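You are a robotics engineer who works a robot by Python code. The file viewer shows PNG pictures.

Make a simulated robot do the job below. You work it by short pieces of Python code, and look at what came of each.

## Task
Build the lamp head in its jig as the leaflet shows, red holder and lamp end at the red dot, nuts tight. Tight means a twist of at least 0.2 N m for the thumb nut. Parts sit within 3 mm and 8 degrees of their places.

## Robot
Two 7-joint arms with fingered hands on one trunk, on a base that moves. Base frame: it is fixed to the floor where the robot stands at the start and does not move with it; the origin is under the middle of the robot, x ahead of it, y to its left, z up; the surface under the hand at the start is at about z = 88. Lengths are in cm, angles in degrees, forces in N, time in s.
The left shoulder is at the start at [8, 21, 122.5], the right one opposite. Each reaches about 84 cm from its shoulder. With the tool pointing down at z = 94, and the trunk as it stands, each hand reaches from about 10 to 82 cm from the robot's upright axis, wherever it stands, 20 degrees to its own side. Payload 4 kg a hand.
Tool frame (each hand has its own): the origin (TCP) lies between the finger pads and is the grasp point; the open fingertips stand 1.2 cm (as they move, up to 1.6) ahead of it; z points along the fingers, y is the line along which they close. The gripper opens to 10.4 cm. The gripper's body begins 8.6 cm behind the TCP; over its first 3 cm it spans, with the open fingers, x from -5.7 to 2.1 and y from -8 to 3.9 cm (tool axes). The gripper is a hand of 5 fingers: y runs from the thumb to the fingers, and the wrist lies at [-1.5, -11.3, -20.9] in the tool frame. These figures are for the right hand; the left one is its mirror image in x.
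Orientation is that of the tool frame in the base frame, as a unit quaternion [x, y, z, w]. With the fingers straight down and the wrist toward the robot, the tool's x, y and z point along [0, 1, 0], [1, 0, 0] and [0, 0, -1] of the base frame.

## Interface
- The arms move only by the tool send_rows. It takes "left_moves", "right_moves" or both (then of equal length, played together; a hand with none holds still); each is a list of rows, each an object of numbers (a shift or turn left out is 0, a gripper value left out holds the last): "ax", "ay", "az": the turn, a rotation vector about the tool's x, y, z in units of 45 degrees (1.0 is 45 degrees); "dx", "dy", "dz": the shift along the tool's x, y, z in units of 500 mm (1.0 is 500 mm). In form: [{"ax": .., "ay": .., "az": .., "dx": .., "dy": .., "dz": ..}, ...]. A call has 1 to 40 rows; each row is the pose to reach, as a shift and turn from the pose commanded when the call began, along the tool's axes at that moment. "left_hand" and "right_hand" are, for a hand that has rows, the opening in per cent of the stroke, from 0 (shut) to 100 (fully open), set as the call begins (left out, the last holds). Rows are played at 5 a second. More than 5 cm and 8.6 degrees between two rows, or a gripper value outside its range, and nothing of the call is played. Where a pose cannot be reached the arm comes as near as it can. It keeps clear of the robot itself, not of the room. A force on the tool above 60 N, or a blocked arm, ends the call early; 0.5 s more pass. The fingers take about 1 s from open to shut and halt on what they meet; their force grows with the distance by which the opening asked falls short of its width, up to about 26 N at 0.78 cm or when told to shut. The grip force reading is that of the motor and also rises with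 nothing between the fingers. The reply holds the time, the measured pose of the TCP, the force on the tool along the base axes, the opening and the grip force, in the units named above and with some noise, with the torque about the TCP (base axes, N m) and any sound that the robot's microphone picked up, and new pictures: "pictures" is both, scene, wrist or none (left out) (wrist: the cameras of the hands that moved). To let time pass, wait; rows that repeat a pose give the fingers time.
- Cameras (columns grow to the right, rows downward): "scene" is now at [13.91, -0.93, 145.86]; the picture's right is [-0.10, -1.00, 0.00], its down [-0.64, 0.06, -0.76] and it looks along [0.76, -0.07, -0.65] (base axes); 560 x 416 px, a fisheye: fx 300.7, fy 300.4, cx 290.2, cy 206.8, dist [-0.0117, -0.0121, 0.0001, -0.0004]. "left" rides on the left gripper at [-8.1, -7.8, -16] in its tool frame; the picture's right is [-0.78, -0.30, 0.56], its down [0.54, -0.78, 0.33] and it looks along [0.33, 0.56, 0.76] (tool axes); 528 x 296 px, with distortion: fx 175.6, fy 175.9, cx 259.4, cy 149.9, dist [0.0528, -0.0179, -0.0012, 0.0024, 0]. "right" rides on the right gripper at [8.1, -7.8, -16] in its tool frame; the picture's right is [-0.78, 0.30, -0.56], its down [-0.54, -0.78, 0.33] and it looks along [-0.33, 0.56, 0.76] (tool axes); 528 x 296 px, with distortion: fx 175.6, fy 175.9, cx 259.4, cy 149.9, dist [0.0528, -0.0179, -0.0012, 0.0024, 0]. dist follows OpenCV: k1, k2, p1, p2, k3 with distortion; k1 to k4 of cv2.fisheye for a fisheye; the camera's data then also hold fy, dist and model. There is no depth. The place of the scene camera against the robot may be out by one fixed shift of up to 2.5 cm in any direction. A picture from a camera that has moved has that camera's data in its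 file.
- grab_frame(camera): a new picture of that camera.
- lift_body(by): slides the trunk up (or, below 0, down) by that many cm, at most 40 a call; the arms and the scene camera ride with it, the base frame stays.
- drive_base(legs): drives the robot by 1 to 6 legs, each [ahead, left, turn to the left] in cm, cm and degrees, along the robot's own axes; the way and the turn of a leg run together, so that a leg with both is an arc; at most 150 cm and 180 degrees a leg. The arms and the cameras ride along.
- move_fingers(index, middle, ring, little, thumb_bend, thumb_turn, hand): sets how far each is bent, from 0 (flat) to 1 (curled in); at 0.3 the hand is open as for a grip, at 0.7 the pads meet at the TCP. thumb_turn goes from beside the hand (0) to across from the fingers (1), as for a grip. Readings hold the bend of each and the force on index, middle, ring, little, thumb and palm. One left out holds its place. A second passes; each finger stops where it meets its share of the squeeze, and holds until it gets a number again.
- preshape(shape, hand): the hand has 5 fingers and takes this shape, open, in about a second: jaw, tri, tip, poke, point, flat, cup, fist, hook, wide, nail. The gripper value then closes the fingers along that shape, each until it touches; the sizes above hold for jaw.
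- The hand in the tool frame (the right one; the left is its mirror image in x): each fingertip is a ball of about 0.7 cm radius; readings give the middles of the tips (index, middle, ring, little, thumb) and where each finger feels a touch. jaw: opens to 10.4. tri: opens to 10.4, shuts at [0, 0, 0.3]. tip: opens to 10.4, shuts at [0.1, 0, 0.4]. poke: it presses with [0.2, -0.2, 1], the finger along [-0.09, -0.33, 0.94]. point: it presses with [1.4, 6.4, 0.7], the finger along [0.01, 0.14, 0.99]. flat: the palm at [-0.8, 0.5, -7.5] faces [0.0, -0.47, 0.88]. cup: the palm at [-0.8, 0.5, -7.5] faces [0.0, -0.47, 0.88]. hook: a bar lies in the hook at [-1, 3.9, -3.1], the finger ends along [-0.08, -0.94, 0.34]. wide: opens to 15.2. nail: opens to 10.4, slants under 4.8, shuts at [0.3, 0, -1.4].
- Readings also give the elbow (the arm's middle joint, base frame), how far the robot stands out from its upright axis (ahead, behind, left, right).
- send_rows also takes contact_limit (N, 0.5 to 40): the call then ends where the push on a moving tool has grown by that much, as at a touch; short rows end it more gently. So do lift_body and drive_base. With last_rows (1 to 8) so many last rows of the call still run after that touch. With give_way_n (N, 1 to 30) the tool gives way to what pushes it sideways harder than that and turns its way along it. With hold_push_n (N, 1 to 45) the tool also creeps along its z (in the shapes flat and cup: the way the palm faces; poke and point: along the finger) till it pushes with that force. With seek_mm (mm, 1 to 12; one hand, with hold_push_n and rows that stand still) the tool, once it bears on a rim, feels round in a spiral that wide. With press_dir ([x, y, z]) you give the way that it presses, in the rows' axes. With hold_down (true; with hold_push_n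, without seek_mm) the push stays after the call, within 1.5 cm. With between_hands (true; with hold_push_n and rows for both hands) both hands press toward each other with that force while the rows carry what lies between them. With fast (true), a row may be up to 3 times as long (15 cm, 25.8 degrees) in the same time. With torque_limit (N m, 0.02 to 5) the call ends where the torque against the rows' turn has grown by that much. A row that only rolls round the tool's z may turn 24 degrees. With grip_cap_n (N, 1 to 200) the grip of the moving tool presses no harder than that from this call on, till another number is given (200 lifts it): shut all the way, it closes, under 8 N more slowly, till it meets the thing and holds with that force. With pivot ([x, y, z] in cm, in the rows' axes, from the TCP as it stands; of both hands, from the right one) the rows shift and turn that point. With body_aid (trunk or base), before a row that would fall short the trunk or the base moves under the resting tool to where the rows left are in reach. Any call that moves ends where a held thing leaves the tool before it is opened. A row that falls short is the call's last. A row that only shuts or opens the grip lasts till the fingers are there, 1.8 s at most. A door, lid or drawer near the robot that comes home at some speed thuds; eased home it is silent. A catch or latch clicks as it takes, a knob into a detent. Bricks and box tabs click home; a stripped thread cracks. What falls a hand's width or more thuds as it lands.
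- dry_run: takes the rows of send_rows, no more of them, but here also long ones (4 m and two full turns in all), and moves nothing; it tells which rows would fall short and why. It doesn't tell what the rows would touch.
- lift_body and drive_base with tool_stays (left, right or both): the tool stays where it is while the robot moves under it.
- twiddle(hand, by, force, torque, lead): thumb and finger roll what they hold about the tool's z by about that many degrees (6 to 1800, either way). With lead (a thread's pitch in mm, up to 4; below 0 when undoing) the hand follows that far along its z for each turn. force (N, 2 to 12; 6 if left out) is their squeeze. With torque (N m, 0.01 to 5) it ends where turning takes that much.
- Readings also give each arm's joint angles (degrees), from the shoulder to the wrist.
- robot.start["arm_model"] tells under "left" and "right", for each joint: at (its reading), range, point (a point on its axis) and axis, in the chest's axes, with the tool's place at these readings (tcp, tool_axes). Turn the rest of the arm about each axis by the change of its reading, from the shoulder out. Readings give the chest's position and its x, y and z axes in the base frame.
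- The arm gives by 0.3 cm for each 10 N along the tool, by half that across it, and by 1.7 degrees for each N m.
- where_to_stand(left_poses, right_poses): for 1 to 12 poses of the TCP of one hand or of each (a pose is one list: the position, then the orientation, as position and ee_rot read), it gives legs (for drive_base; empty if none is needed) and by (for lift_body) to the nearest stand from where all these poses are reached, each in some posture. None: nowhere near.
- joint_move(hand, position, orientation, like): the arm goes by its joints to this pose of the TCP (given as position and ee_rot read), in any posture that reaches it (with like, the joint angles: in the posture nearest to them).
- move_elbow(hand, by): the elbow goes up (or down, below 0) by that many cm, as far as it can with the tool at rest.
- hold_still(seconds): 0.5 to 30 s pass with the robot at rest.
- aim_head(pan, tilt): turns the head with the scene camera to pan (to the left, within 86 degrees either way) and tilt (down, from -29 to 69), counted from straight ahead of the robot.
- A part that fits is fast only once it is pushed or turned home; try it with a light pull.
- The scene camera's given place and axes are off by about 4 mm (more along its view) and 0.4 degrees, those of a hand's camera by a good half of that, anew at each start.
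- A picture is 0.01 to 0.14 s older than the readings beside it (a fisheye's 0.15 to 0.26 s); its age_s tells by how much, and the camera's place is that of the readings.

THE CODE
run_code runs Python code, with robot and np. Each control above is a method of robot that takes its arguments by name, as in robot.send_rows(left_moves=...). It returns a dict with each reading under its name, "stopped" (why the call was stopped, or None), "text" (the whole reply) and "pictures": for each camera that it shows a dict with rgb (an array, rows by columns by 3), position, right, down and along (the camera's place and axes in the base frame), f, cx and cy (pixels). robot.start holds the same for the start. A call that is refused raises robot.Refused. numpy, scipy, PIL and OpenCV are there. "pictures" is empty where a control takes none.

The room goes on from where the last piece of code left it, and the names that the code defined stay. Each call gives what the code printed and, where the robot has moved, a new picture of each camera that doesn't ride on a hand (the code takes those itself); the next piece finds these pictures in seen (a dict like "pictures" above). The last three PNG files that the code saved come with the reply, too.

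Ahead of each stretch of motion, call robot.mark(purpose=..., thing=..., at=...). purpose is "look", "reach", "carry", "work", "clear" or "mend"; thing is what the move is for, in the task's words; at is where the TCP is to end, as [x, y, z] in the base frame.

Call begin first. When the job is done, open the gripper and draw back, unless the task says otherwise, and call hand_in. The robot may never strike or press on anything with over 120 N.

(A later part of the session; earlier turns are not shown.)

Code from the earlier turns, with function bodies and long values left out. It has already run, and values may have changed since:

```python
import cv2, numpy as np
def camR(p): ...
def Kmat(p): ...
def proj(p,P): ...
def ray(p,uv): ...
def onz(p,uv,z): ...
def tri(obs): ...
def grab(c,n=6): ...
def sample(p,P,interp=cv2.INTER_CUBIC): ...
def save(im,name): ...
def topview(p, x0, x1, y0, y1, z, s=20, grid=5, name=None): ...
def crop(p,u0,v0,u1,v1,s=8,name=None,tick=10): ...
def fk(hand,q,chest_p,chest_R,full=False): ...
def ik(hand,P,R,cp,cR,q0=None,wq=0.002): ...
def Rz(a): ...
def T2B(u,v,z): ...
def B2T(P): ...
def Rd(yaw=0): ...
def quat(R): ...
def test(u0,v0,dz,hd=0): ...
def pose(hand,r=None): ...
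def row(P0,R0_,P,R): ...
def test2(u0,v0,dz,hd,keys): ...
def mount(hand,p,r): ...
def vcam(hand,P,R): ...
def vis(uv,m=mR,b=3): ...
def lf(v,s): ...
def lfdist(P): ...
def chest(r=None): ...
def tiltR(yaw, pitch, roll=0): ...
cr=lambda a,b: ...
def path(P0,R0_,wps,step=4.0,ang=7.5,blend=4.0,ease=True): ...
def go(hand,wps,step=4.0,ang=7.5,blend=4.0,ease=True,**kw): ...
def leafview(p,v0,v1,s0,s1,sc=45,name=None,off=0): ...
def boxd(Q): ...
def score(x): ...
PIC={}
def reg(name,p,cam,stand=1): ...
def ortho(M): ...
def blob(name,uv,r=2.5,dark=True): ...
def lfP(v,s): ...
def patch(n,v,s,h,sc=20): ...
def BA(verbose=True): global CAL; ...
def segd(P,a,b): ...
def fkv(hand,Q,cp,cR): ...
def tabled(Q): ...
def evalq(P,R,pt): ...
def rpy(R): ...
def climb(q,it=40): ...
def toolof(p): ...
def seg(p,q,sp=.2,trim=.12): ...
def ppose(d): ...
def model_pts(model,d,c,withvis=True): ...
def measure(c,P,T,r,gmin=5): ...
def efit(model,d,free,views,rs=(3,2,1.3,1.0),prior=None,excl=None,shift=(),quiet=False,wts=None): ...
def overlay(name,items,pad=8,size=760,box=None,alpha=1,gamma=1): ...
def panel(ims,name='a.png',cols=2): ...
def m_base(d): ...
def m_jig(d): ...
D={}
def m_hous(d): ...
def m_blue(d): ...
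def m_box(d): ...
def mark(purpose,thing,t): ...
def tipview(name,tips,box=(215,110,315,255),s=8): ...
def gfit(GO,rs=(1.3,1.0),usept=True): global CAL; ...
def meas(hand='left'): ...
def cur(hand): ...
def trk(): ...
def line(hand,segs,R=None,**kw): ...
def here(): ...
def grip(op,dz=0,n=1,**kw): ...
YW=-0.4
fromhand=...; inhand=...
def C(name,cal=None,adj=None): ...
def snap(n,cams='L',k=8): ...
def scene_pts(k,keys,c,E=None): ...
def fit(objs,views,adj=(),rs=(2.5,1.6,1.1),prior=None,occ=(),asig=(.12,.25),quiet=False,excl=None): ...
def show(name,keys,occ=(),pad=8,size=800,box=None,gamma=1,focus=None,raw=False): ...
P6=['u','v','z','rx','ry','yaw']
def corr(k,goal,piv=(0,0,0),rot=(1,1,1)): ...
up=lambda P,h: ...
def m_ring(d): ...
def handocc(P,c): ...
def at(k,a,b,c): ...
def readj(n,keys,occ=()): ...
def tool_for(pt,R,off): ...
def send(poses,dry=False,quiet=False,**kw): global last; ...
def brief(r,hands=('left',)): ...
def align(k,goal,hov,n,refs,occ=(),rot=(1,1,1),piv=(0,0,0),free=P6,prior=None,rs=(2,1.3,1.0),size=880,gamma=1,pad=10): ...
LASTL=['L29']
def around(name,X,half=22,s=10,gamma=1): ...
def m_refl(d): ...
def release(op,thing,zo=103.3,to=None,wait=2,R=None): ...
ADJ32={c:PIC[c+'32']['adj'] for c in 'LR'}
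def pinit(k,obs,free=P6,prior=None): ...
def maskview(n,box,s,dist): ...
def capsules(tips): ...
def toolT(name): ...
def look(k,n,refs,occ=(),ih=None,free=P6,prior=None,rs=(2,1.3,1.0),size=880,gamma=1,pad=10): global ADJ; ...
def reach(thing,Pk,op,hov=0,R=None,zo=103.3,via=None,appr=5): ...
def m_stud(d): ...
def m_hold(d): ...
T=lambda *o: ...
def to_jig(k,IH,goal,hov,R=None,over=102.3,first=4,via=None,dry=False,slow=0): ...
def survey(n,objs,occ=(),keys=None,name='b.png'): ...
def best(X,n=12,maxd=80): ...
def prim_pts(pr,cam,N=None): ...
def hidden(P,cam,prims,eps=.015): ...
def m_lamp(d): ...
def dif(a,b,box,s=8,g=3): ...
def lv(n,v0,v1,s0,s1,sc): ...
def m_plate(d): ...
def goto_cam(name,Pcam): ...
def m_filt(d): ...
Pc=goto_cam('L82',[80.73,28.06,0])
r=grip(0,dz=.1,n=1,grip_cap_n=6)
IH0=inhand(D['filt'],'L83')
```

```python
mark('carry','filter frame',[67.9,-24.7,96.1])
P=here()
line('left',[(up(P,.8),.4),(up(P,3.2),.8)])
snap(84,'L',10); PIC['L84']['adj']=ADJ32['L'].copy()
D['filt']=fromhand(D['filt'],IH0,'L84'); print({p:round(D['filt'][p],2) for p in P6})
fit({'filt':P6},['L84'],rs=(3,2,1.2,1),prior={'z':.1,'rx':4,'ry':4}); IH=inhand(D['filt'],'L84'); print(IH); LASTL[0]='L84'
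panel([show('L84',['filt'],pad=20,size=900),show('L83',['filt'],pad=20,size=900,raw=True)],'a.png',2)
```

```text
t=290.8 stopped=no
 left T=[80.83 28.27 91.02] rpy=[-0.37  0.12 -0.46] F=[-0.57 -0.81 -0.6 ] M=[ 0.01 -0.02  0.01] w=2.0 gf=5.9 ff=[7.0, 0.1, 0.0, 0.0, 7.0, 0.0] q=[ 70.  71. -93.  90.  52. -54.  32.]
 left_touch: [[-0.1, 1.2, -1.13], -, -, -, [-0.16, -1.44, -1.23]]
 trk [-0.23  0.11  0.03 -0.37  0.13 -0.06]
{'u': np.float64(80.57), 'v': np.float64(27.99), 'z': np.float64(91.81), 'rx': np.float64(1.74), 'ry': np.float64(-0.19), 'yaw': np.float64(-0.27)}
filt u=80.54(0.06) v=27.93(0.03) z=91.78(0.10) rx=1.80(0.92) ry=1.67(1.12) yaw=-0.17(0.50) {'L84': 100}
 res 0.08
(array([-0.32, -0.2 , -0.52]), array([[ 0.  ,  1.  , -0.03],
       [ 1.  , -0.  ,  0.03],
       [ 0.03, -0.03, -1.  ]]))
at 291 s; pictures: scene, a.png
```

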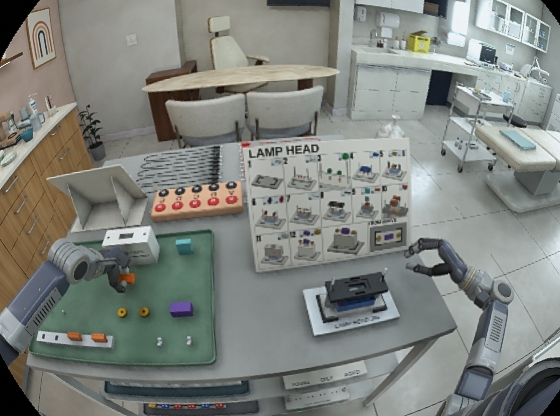

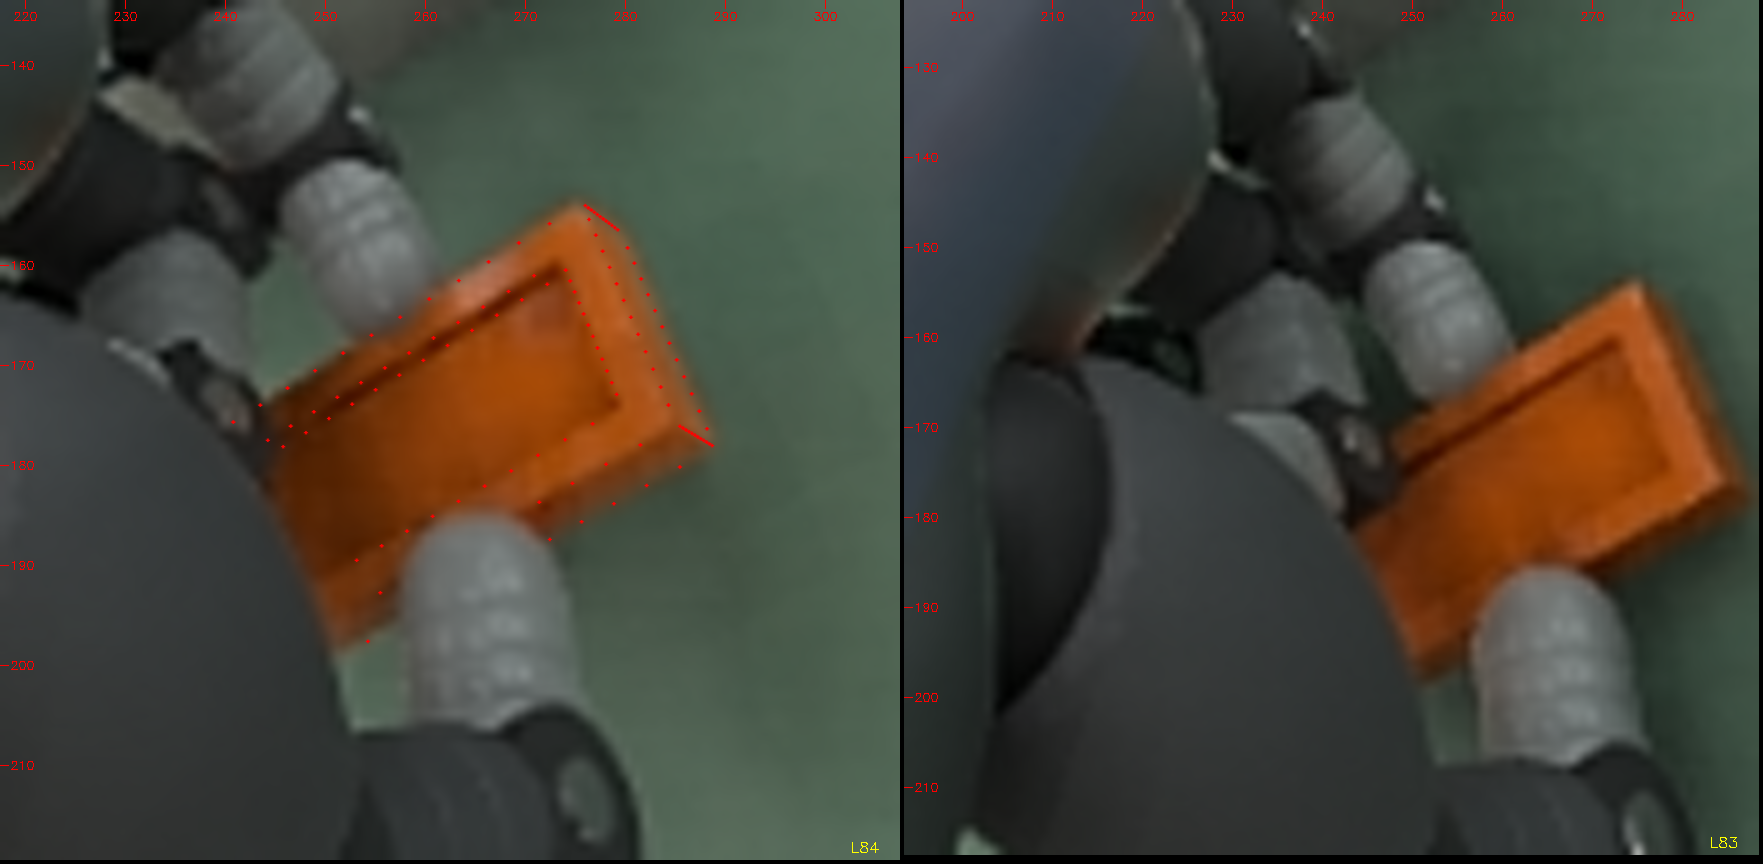

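```python
pl=D['plate']; G=dict(u=pl['u'],v=pl['v'],z=pl['z']+pl['h']-pl['rd'],yaw=pl['yaw']); gp=np.array([G['u'],G['v'],G['z']]); print(G)
REF=['jig','base','plate']; OCC=['blue','sp1','sp2','stL','stR']
to_jig('filt',IH,gp,0.9,R=Rd(-.8),over=102.6,first=3)
ADJ=dict(ADJ32); look('filt',85,REF,OCC,ih=IH,pad=16)
print(' off',np.array([D['filt'][p]-G.get(p,0) for p in P6]))
```

```text
{'u': 67.73402254291396, 'v': -24.956542717722986, 'z': 96.61183760094981, 'yaw': -0.7174512393069684}
t=296.1 stopped=no
 left T=[ 67.92 -24.44  97.33] rpy=[-0.36  0.04 -0.48] F=[ 0.3   0.05 -0.3 ] M=[-0.01 -0.01  0.  ] w=1.99 gf=5.3 ff=[6.4, 0.0, 0.0, 0.1, 6.5, 0.1] q=[-21.  81. -85.  69.  43. -93.  93.]
 left_touch: [[-0.27, 1.24, -1.15], -, -, -, [-0.23, -1.31, -1.25]]
 trk [-0.03  0.2   0.34 -0.36  0.05  0.32]
 pred [ 67.65 -24.78  98.05   1.68   1.91  -0.33]
filt u=67.74(0.02) v=-24.80(0.01) z=97.94(0.02) rx=1.57(0.50) ry=2.67(0.75) yaw=1.73(0.48) {'L85': 91, 'R85': 84}
 res 0.16
 off [0.01 0.16 1.33 1.57 2.67 2.45]
at 296 s; pictures: scene, a.png
```

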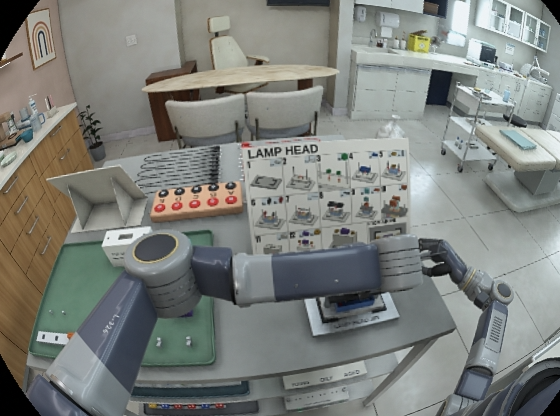

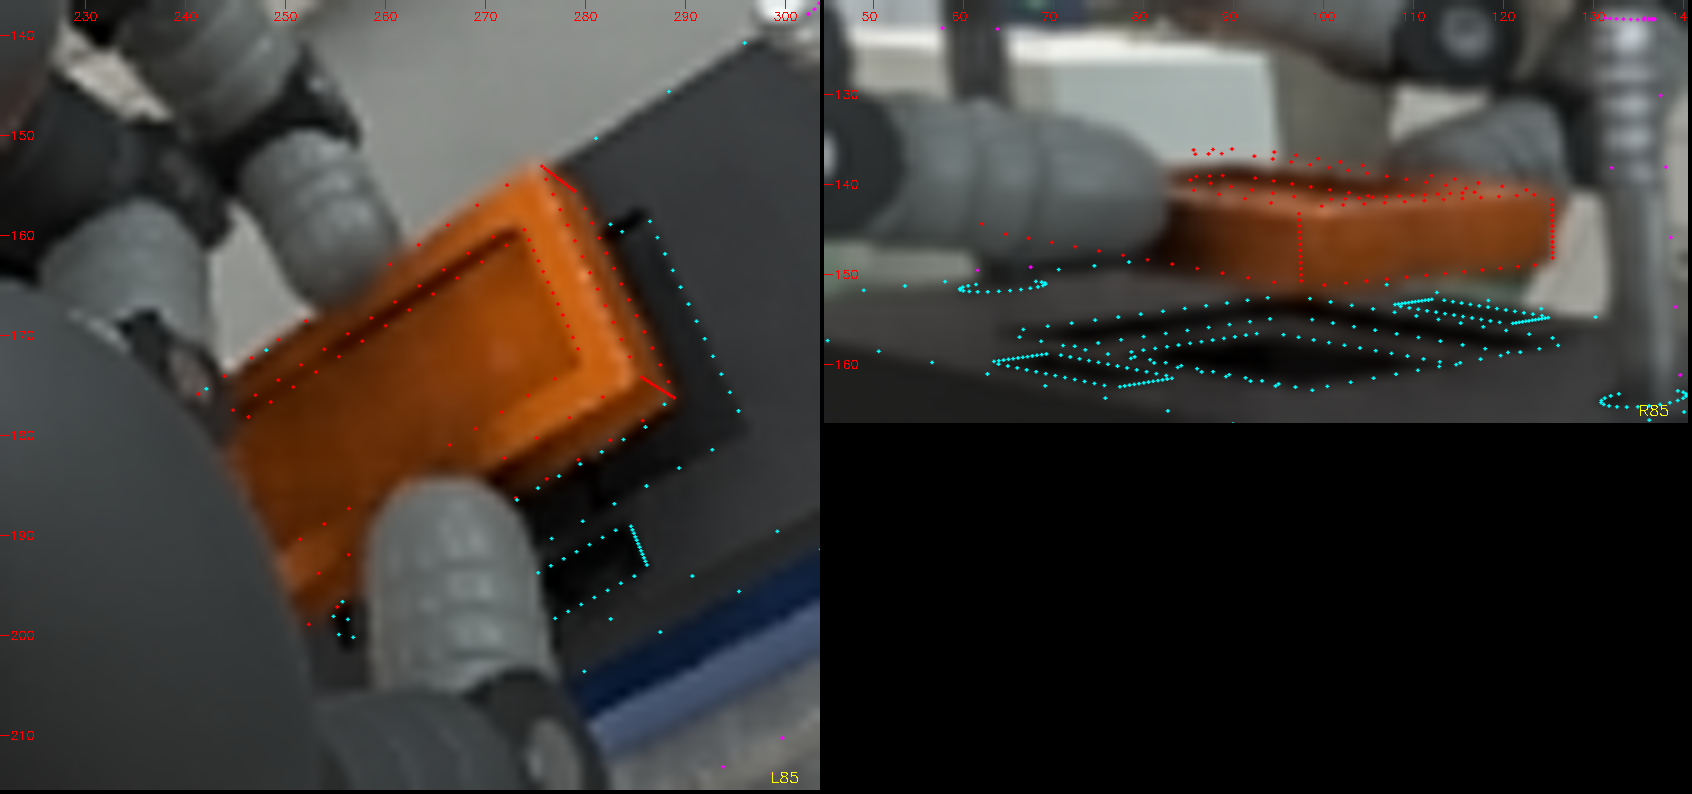

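```python
d=D['filt']; A,B,h=d['A']/2,d['B']/2,d['h']
panel([show('L85',['filt'],pad=10,size=900,raw=True),show('R85',['filt'],box=(75,125,135,165),size=900,raw=True,gamma=.7)],'b.png')
pinit('filt',[('R85',(-A,-B,h),(99.8,143)),('R85',(A,-B,h),(126,141)),('R85',(A,-B,0),(126.2,148.7)),('R85',(-A,-B,0),(100.2,151.5)),('L85',(A,-B,h),(274.8,152.6)),('L85',(-A,-B,h),(285.3,174.2)),('L85',(-A,-B,0),(289,176.3)),('L85',(-A,B,h),(250,197.5))])
fit({'filt':P6},['L85','R85'],occ=REF+OCC,rs=(1.2,1,1),excl={'R85':[[(40,120),(83,120),(83,160),(40,160)]]})
panel([show(n,['filt'],pad=10,size=900,gamma=.7) for n in ['L85','R85']])
```

```text
init [ 67.92 -24.93  97.46  -8.64   1.42   0.22] res 1.68
filt u=68.00(0.02) v=-24.86(0.02) z=97.42(0.02) rx=-8.47(0.45) ry=0.41(0.65) yaw=-2.16(0.62) {'L85': 93, 'R85': 72}
 res 0.24
at 296 s; pictures: b.png, a.png
```

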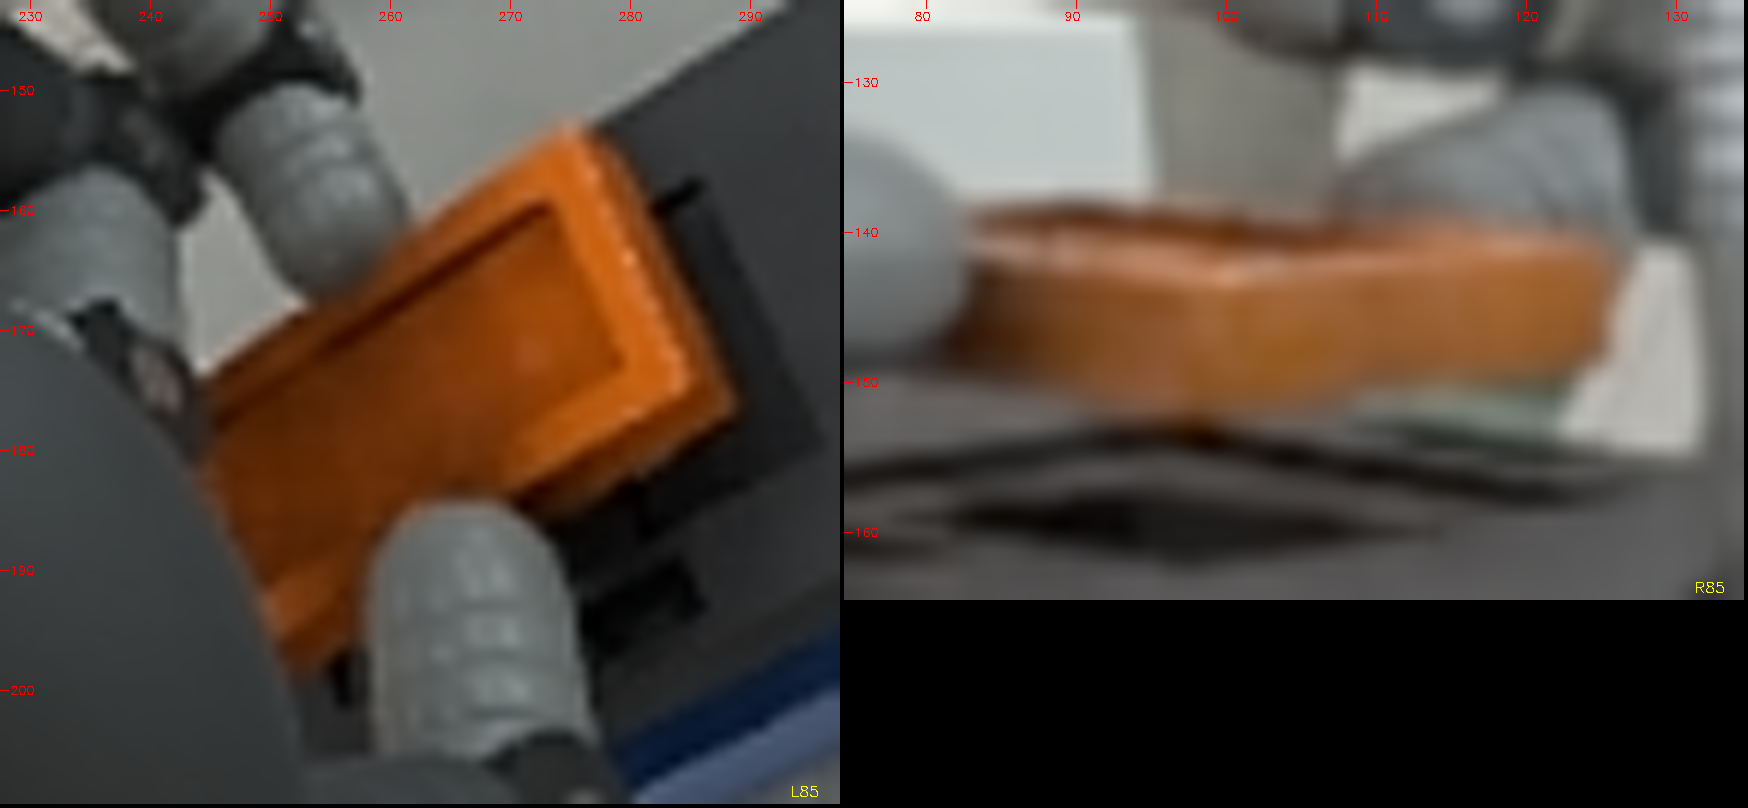

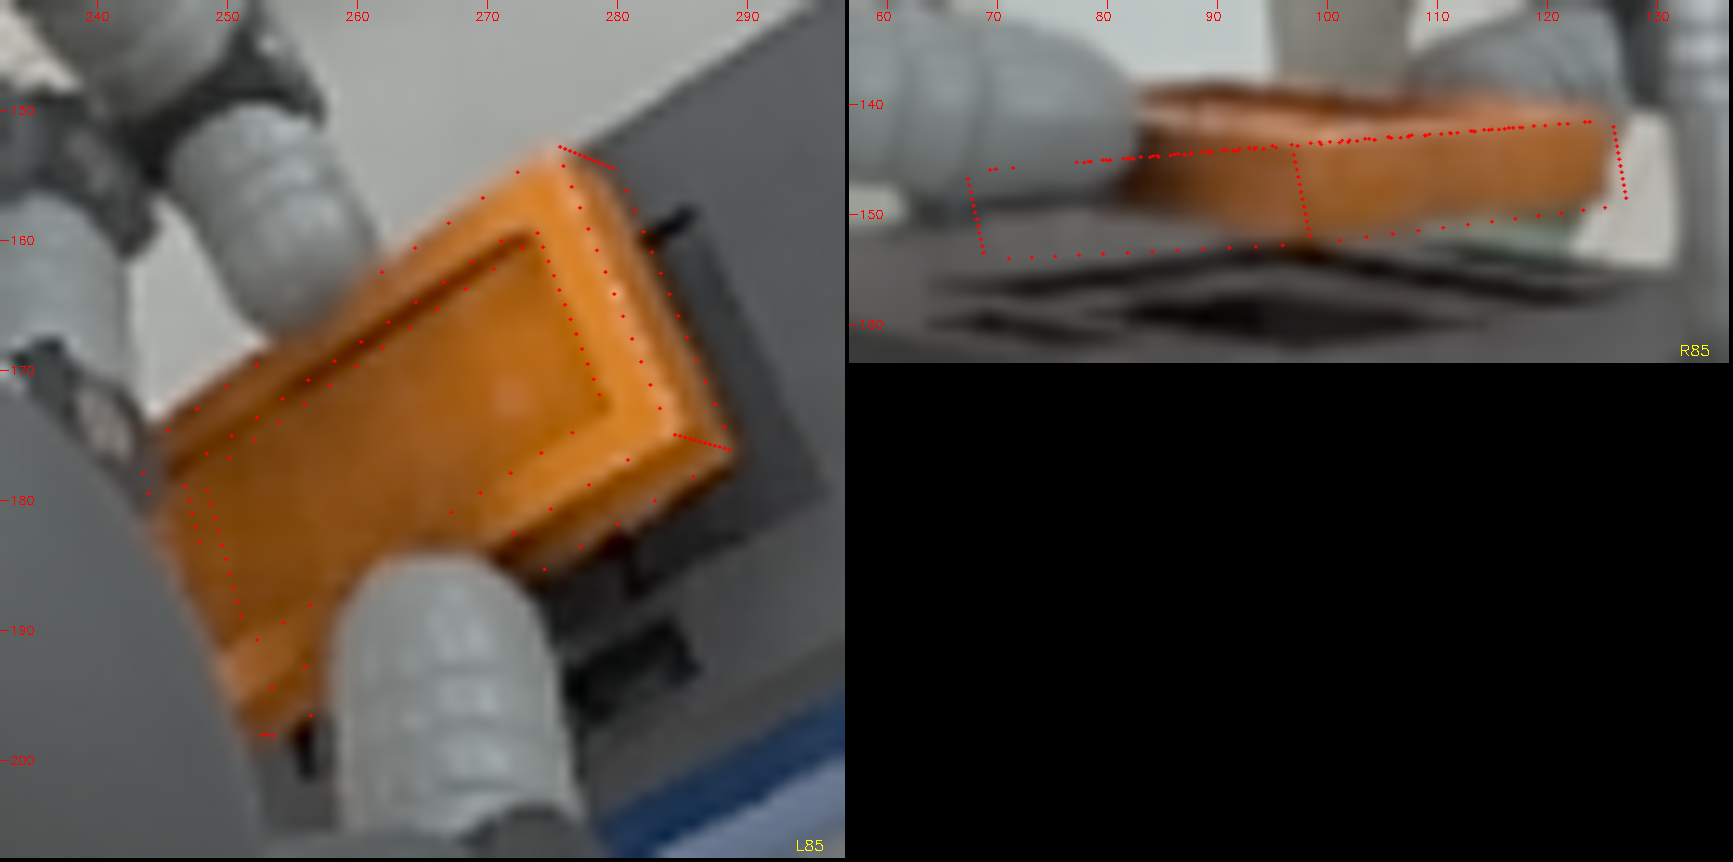

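```python
pinit('filt',[('R85',(-A,-B,h),(98.8,143.2)),('R85',(A,-B,h),(125.7,140.7)),('R85',(A,-B,0),(125.5,148.7)),('R85',(-A,-B,0),(98.8,152.3)),('R85',(A,B,h),(90.5,138)),('L85',(A,-B,h),(274.8,152.6)),('L85',(-A,-B,h),(285.3,174.2)),('L85',(-A,-B,0),(289,176.3))])
EX={'R85':[[(40,120),(83,120),(83,160),(40,160)]],'L85':[[(257,182),(277,182),(277,215),(257,215)],[(230,160),(246,172),(253,200),(230,215)]]}
fit({'filt':P6},['L85','R85'],occ=REF+OCC,rs=(1.2,1,1),excl=EX)
panel([show(n,['filt'],pad=10,size=900,gamma=.7) for n in ['L85','R85']])
print(' off',np.array([D['filt'][p]-G.get(p,0) for p in P6]))
```

```text
init [ 67.75 -24.77  97.79  -0.61   1.31   3.51] res 0.73
filt u=67.81(0.01) v=-24.79(0.01) z=97.82(0.01) rx=0.05(0.32) ry=0.72(0.59) yaw=0.87(0.41) {'L85': 88, 'R85': 93}
 res 0.13
 off [0.08 0.17 1.21 0.05 0.72 1.59]
at 296 s; pictures: a.png
```

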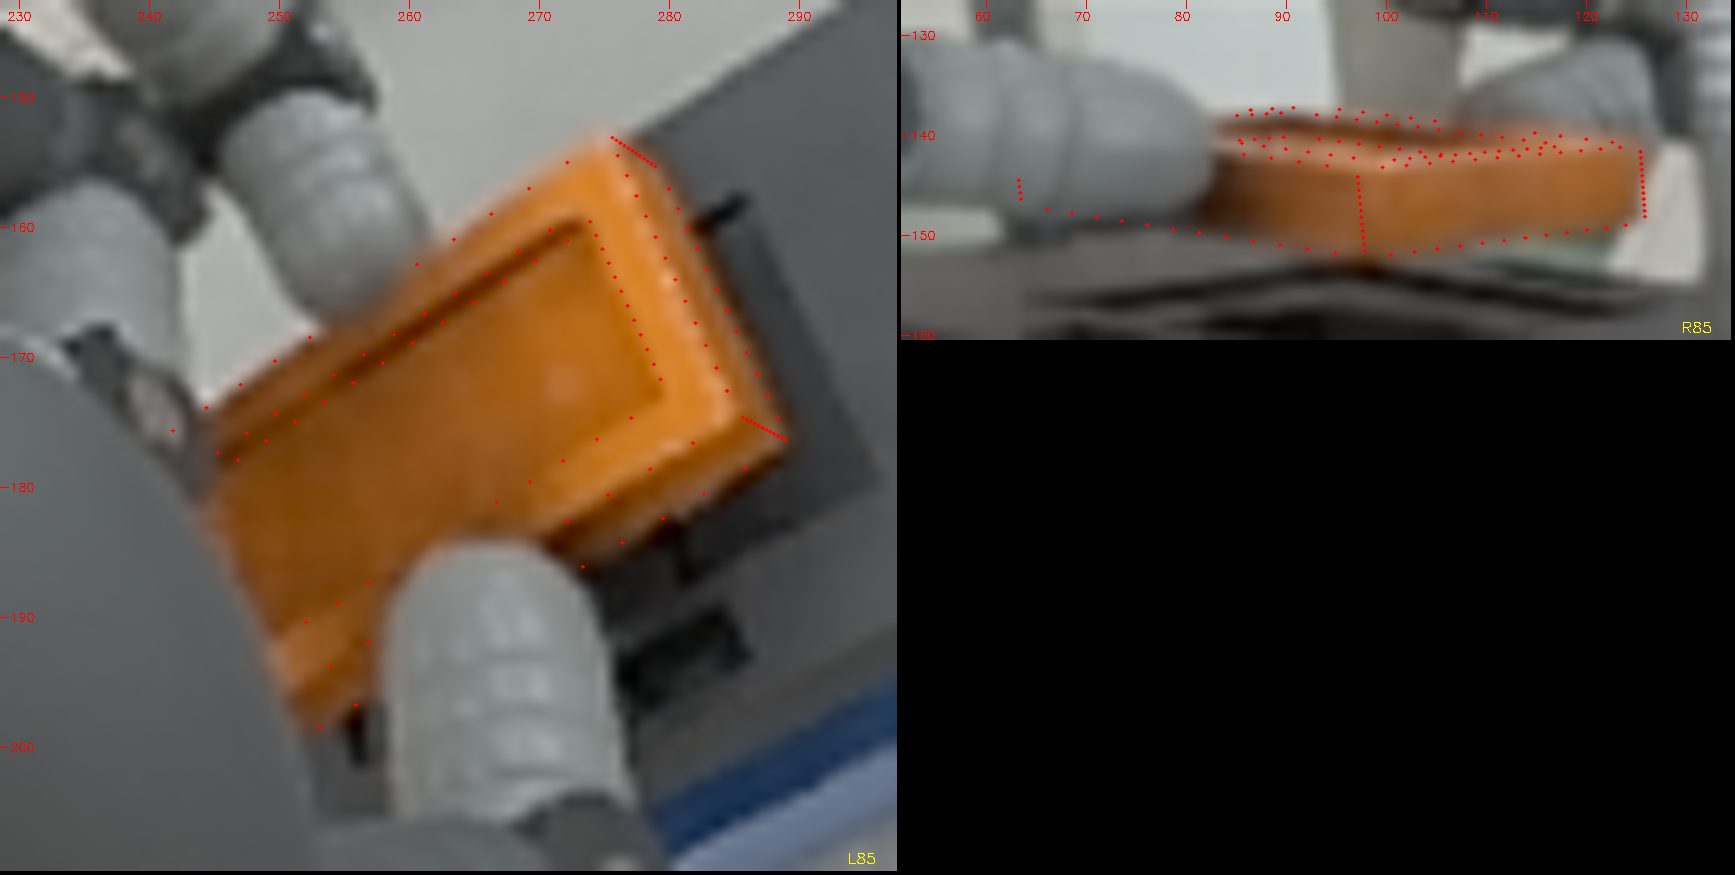

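```python
align('filt',G,.5,86,REF,OCC,rot=(0,0,.85),pad=14,gamma=.7,rs=(1.5,1.1,1),prior={'rx':1,'ry':1,'yaw':1})
```

```text
shift [-0.08 -0.17 -0.71] turn [-0.   -0.   -1.35]
t=297.1 stopped=no
 left T=[ 67.86 -24.65  96.53] rpy=[-0.04  0.36 -2.02] F=[-0.39 -0.68 -0.4 ] M=[0.   0.04 0.  ] w=1.99 gf=5.7 ff=[6.4, 0.1, 0.0, 0.0, 6.6, 0.1] q=[-21.  80. -86.  68.  42. -91.  92.]
 left_touch: [[-0.3, 1.32, -1.19], -, -, -, [-0.12, -1.31, -1.16]]
 trk [-0.01  0.16  0.25 -0.03  0.36  0.13]
 pred [ 67.74 -25.    97.18   0.35   0.87  -0.73]
filt u=67.75(0.01) v=-24.99(0.01) z=97.17(0.01) rx=0.32(0.27) ry=0.64(0.48) yaw=-0.43(0.39) {'L86': 91, 'R86': 104}
 res 0.12
 off [ 0.01 -0.03  0.56  0.32  0.64  0.29]
at 297 s; pictures: scene, a.png
```

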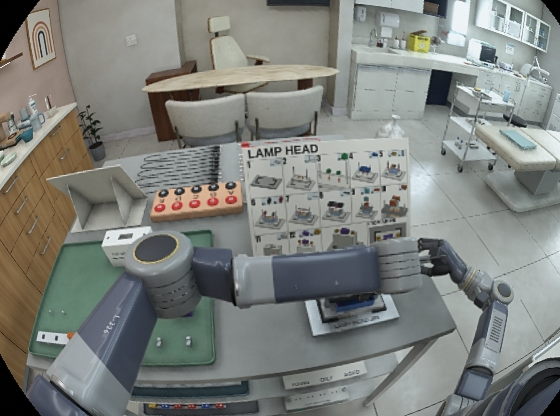

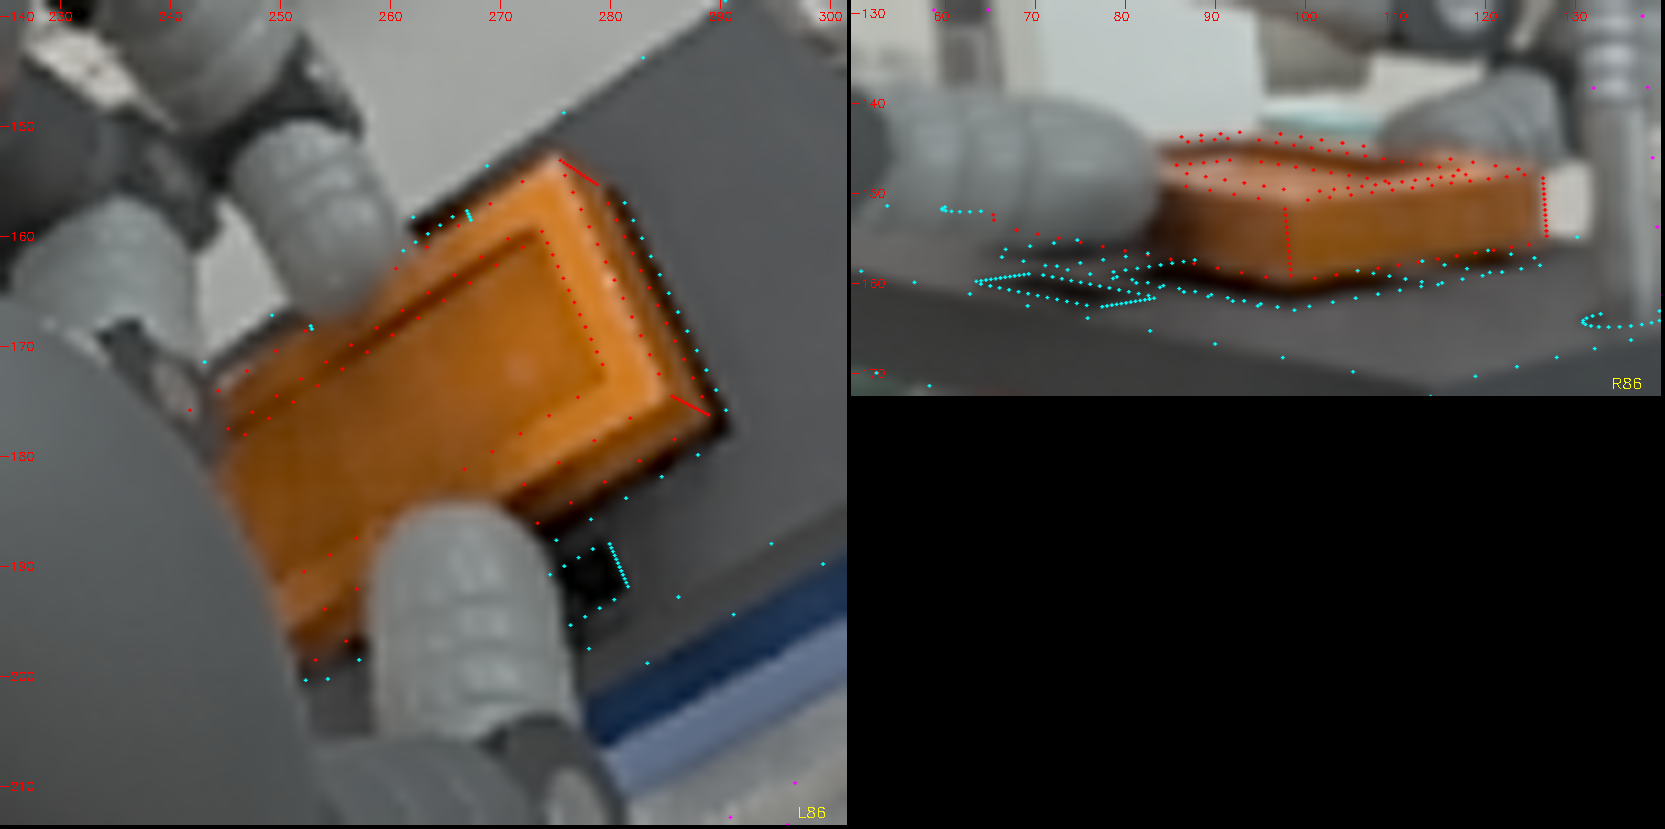

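```python
ih=inhand(D['filt'],LASTL[0]); P=here()
r=line('left',[(P+np.array([-.01,.03,-.7]),.09)],contact_limit=2)
look('filt',87,REF,OCC,ih=ih,pad=14,gamma=.7,rs=(1.5,1.1,1),prior={'rx':1.5,'ry':1.5,'yaw':1})
print(' off',np.array([D['filt'][p]-G.get(p,0) for p in P6]))
```

```text
t=299.2 stopped=stopped in row 8 (left hand): the force on the tool changed by as much
 left T=[ 67.91 -24.75  96.32] rpy=[-0.13  0.3  -1.96] F=[ 0.36 -0.34  0.9 ] M=[-0.01 -0.02  0.04] w=1.99 gf=5.7 ff=[7.3, 0.1, 0.1, 0.1, 7.2, 0.1] q=[-22.  80. -86.  68.  42. -91.  92.]
 left_touch: [[-0.27, 1.3, -1.16], -, -, -, [-0.13, -1.24, -1.19]]
 trk [ 0.04  0.06  0.   -0.12  0.3   0.19]
 pred [ 67.69 -25.07  96.82   0.28   0.65  -0.34]
filt u=67.70(0.02) v=-25.08(0.01) z=96.84(0.01) rx=-0.96(0.30) ry=0.35(0.58) yaw=-0.26(0.39) {'L87': 91, 'R87': 104}
 res 0.16
 off [-0.03 -0.12  0.23 -0.96  0.35  0.45]
at 299 s; pictures: scene, a.png
```

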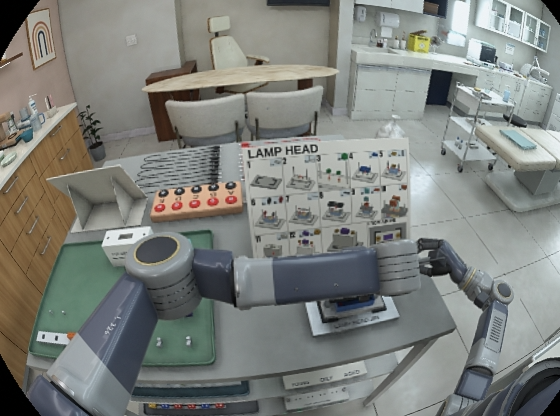

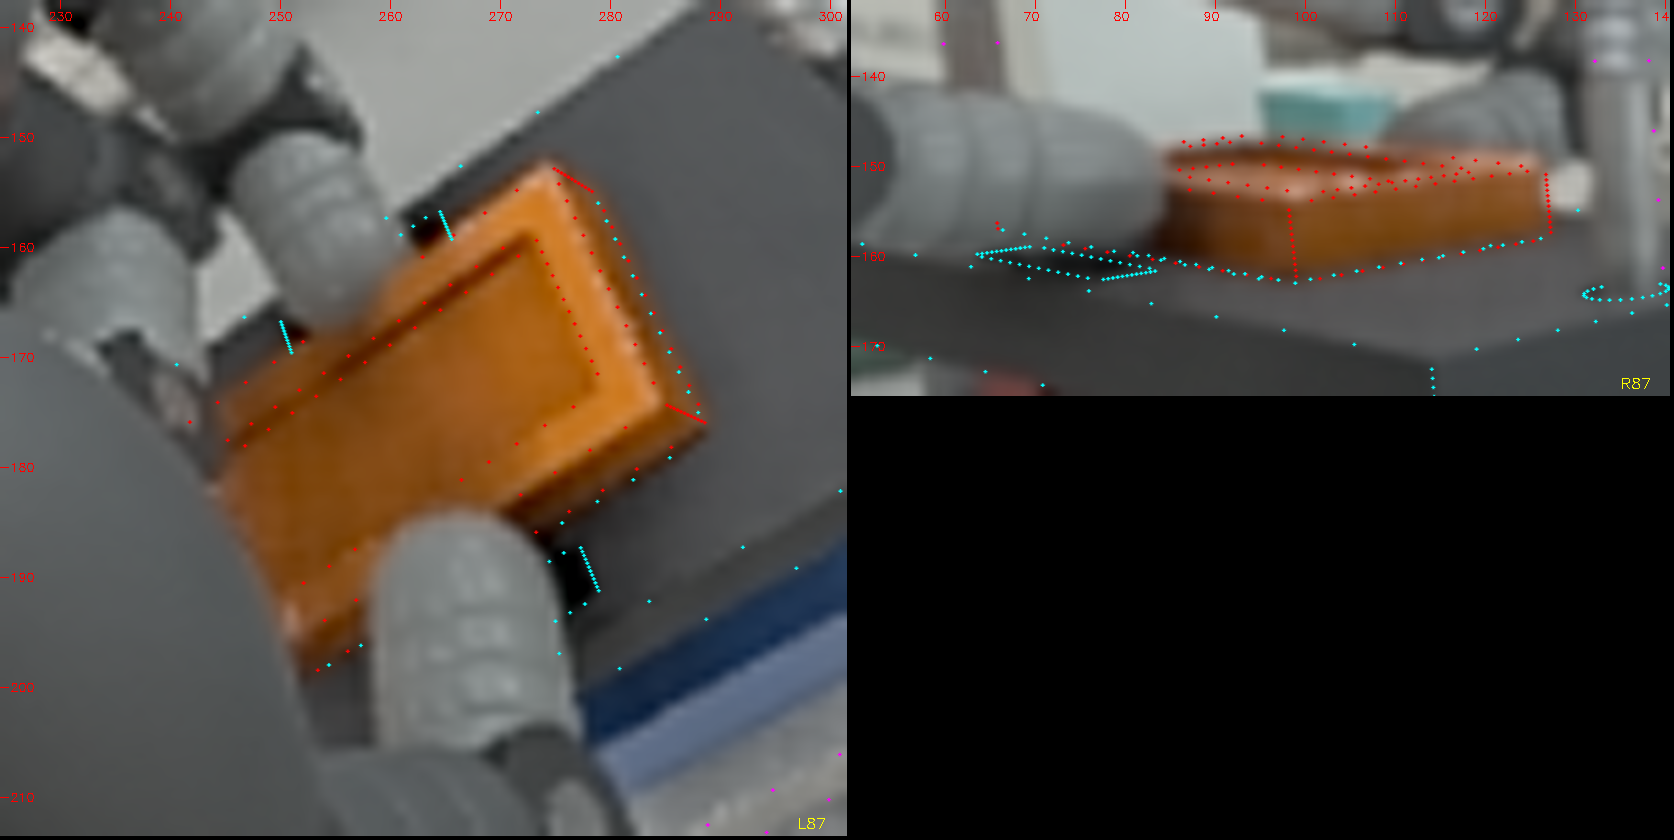

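```python
ih=inhand(D['filt'],LASTL[0]); P=here(); P1=P+np.array([.02,.14,.02])
r=line('left',[(P1,.07),(P1,1),(up(P1,-.35),.09)],contact_limit=2.5)
look('filt',88,REF,OCC,ih=ih,pad=14,gamma=.7,rs=(1.5,1.1,1),prior={'rx':1.5,'ry':1.5,'yaw':1})
print(' off',np.array([D['filt'][p]-G.get(p,0) for p in P6]))
```

```text
t=301.2 stopped=stopped in row 7 (left hand): the force on the tool changed by as much
 left T=[ 67.97 -24.65  96.25] rpy=[-0.12  0.21 -1.98] F=[0.59 0.1  0.5 ] M=[0.03 0.01 0.03] w=2.0 gf=6.3 ff=[7.7, 0.0, 0.1, 0.0, 7.0, 0.0] q=[-21.  79. -86.  69.  42. -91.  92.]
 left_touch: [[-0.17, 1.25, -1.11], -, -, -, [-0.15, -1.3, -1.22]]
 trk [ 0.08  0.03  0.   -0.11  0.22  0.17]
 pred [ 67.76 -24.92  96.85  -0.6    0.34  -0.17]
filt u=67.76(0.02) v=-24.93(0.01) z=96.84(0.01) rx=-0.60(0.29) ry=-0.03(0.51) yaw=-0.87(0.40) {'L88': 86, 'R88': 101}
 res 0.11
 off [ 0.03  0.03  0.22 -0.6  -0.03 -0.15]
at 301 s; pictures: scene, a.png
```

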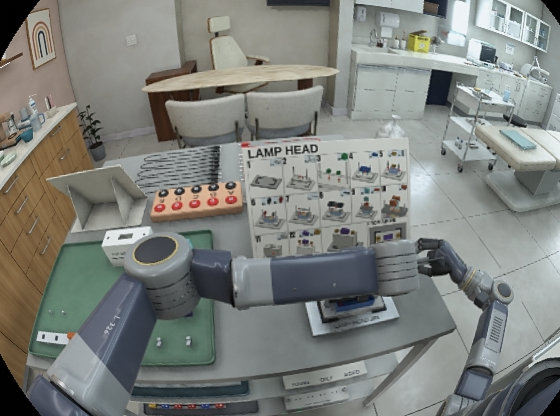

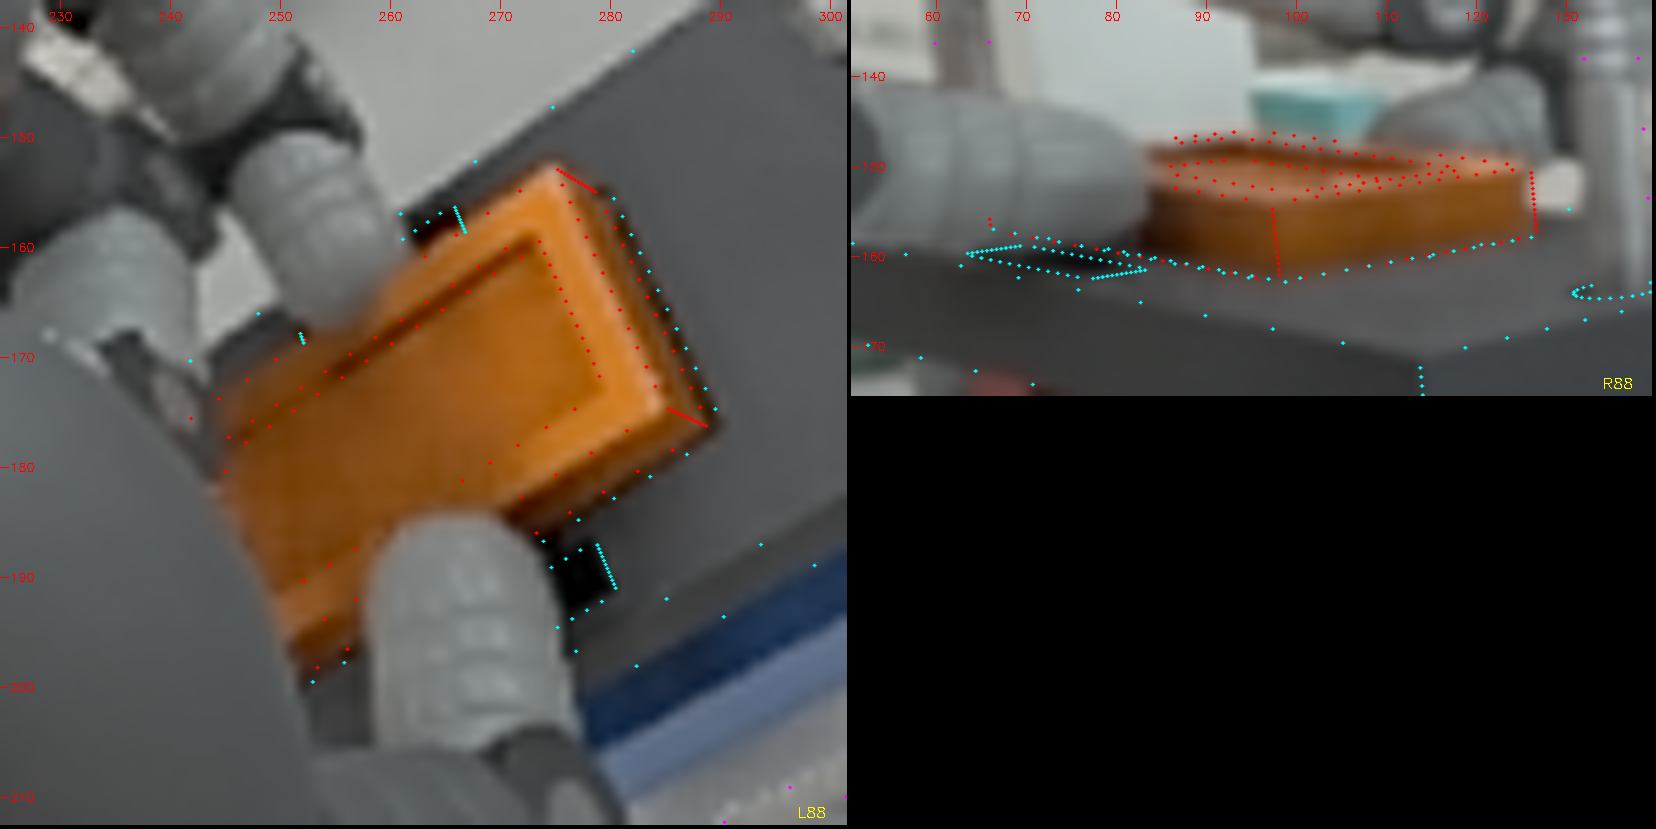

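```python
P0,Rr=cur('left'); P=B2T(P0)
mark('clear','filter frame',[P[0],P[1],103.3])
P1=T2B(P[0],P[1],P[2]+.03)
pp=[(P1,Rr)]*3+path(P1,Rr,[(T2B(P[0],P[1],101.3),Rr),(T2B(P[0],P[1]+1,103.0),Rd(YW))],step=3.6,blend=2)
send({'left':pp},left_hand=33); trk()
D['filt'].update(z=G['z'],rx=0,ry=0)
def survey(n,objs,occ=(),keys=None,name='b.png',refs=None,pad=12,prior=None):
    snap(n,'LR',10); v=[f'L{n}',f'R{n}']; refs=refs or REF
    for c in 'LR': PIC[f'{c}{n}']['adj']=ADJ32[c].copy()
    o={k:[] for k in refs}; fit(o,v,adj=v,occ=[k for k in list(objs)+list(occ) if k not in o],rs=(3,2),quiet=True)
    o.update(objs); fit(o,v,adj=v,occ=[k for k in occ if k not in o],rs=(2,1.3,1.0),prior=prior or {'rx':3,'ry':3,'yaw':2}); LASTL[0]=v[0]
    ks=keys or list(objs); panel([show(x,ks,occ=[k for k in list(o)+list(occ) if k not in ks],pad=pad,size=850,gamma=.8) for x in v],name)
survey(89,{'filt':P6,'plate':['u','v','yaw']},occ=OCC,keys=['filt'],pad=20)
```

```text
t=303.8 stopped=no
 left T=[ 67.85 -23.75 103.04] rpy=[-0.2   0.31 -0.33] F=[ 0.02 -0.1  -0.1 ] M=[-0.01 -0.01  0.  ] w=3.41 gf=0.0 ff=[0.0, 0.0, 0.0, 0.0, 0.0, 0.1] q=[-20.  85. -81.  72.  45. -98.  90.]
 trk [-0.03 -0.07  0.04 -0.2   0.31  0.07]
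plate u=67.76(0.01) v=-24.89(0.01) yaw=-0.67(0.09) {'L89': 195, 'R89': 174}
filt u=67.74(0.02) v=-24.83(0.02) z=96.64(0.01) rx=0.50(0.25) ry=-0.50(0.48) yaw=-0.49(0.34) {'L89': 145, 'R89': 120}
 adj {'L89': array([-0.27,  0.02, -0.23, -0.11,  0.05,  0.17]), 'R89': array([-0.1 ,  0.08,  0.08, -0.28, -0.06, -0.03])}
 res 0.15
at 304 s; pictures: scene, b.png
```

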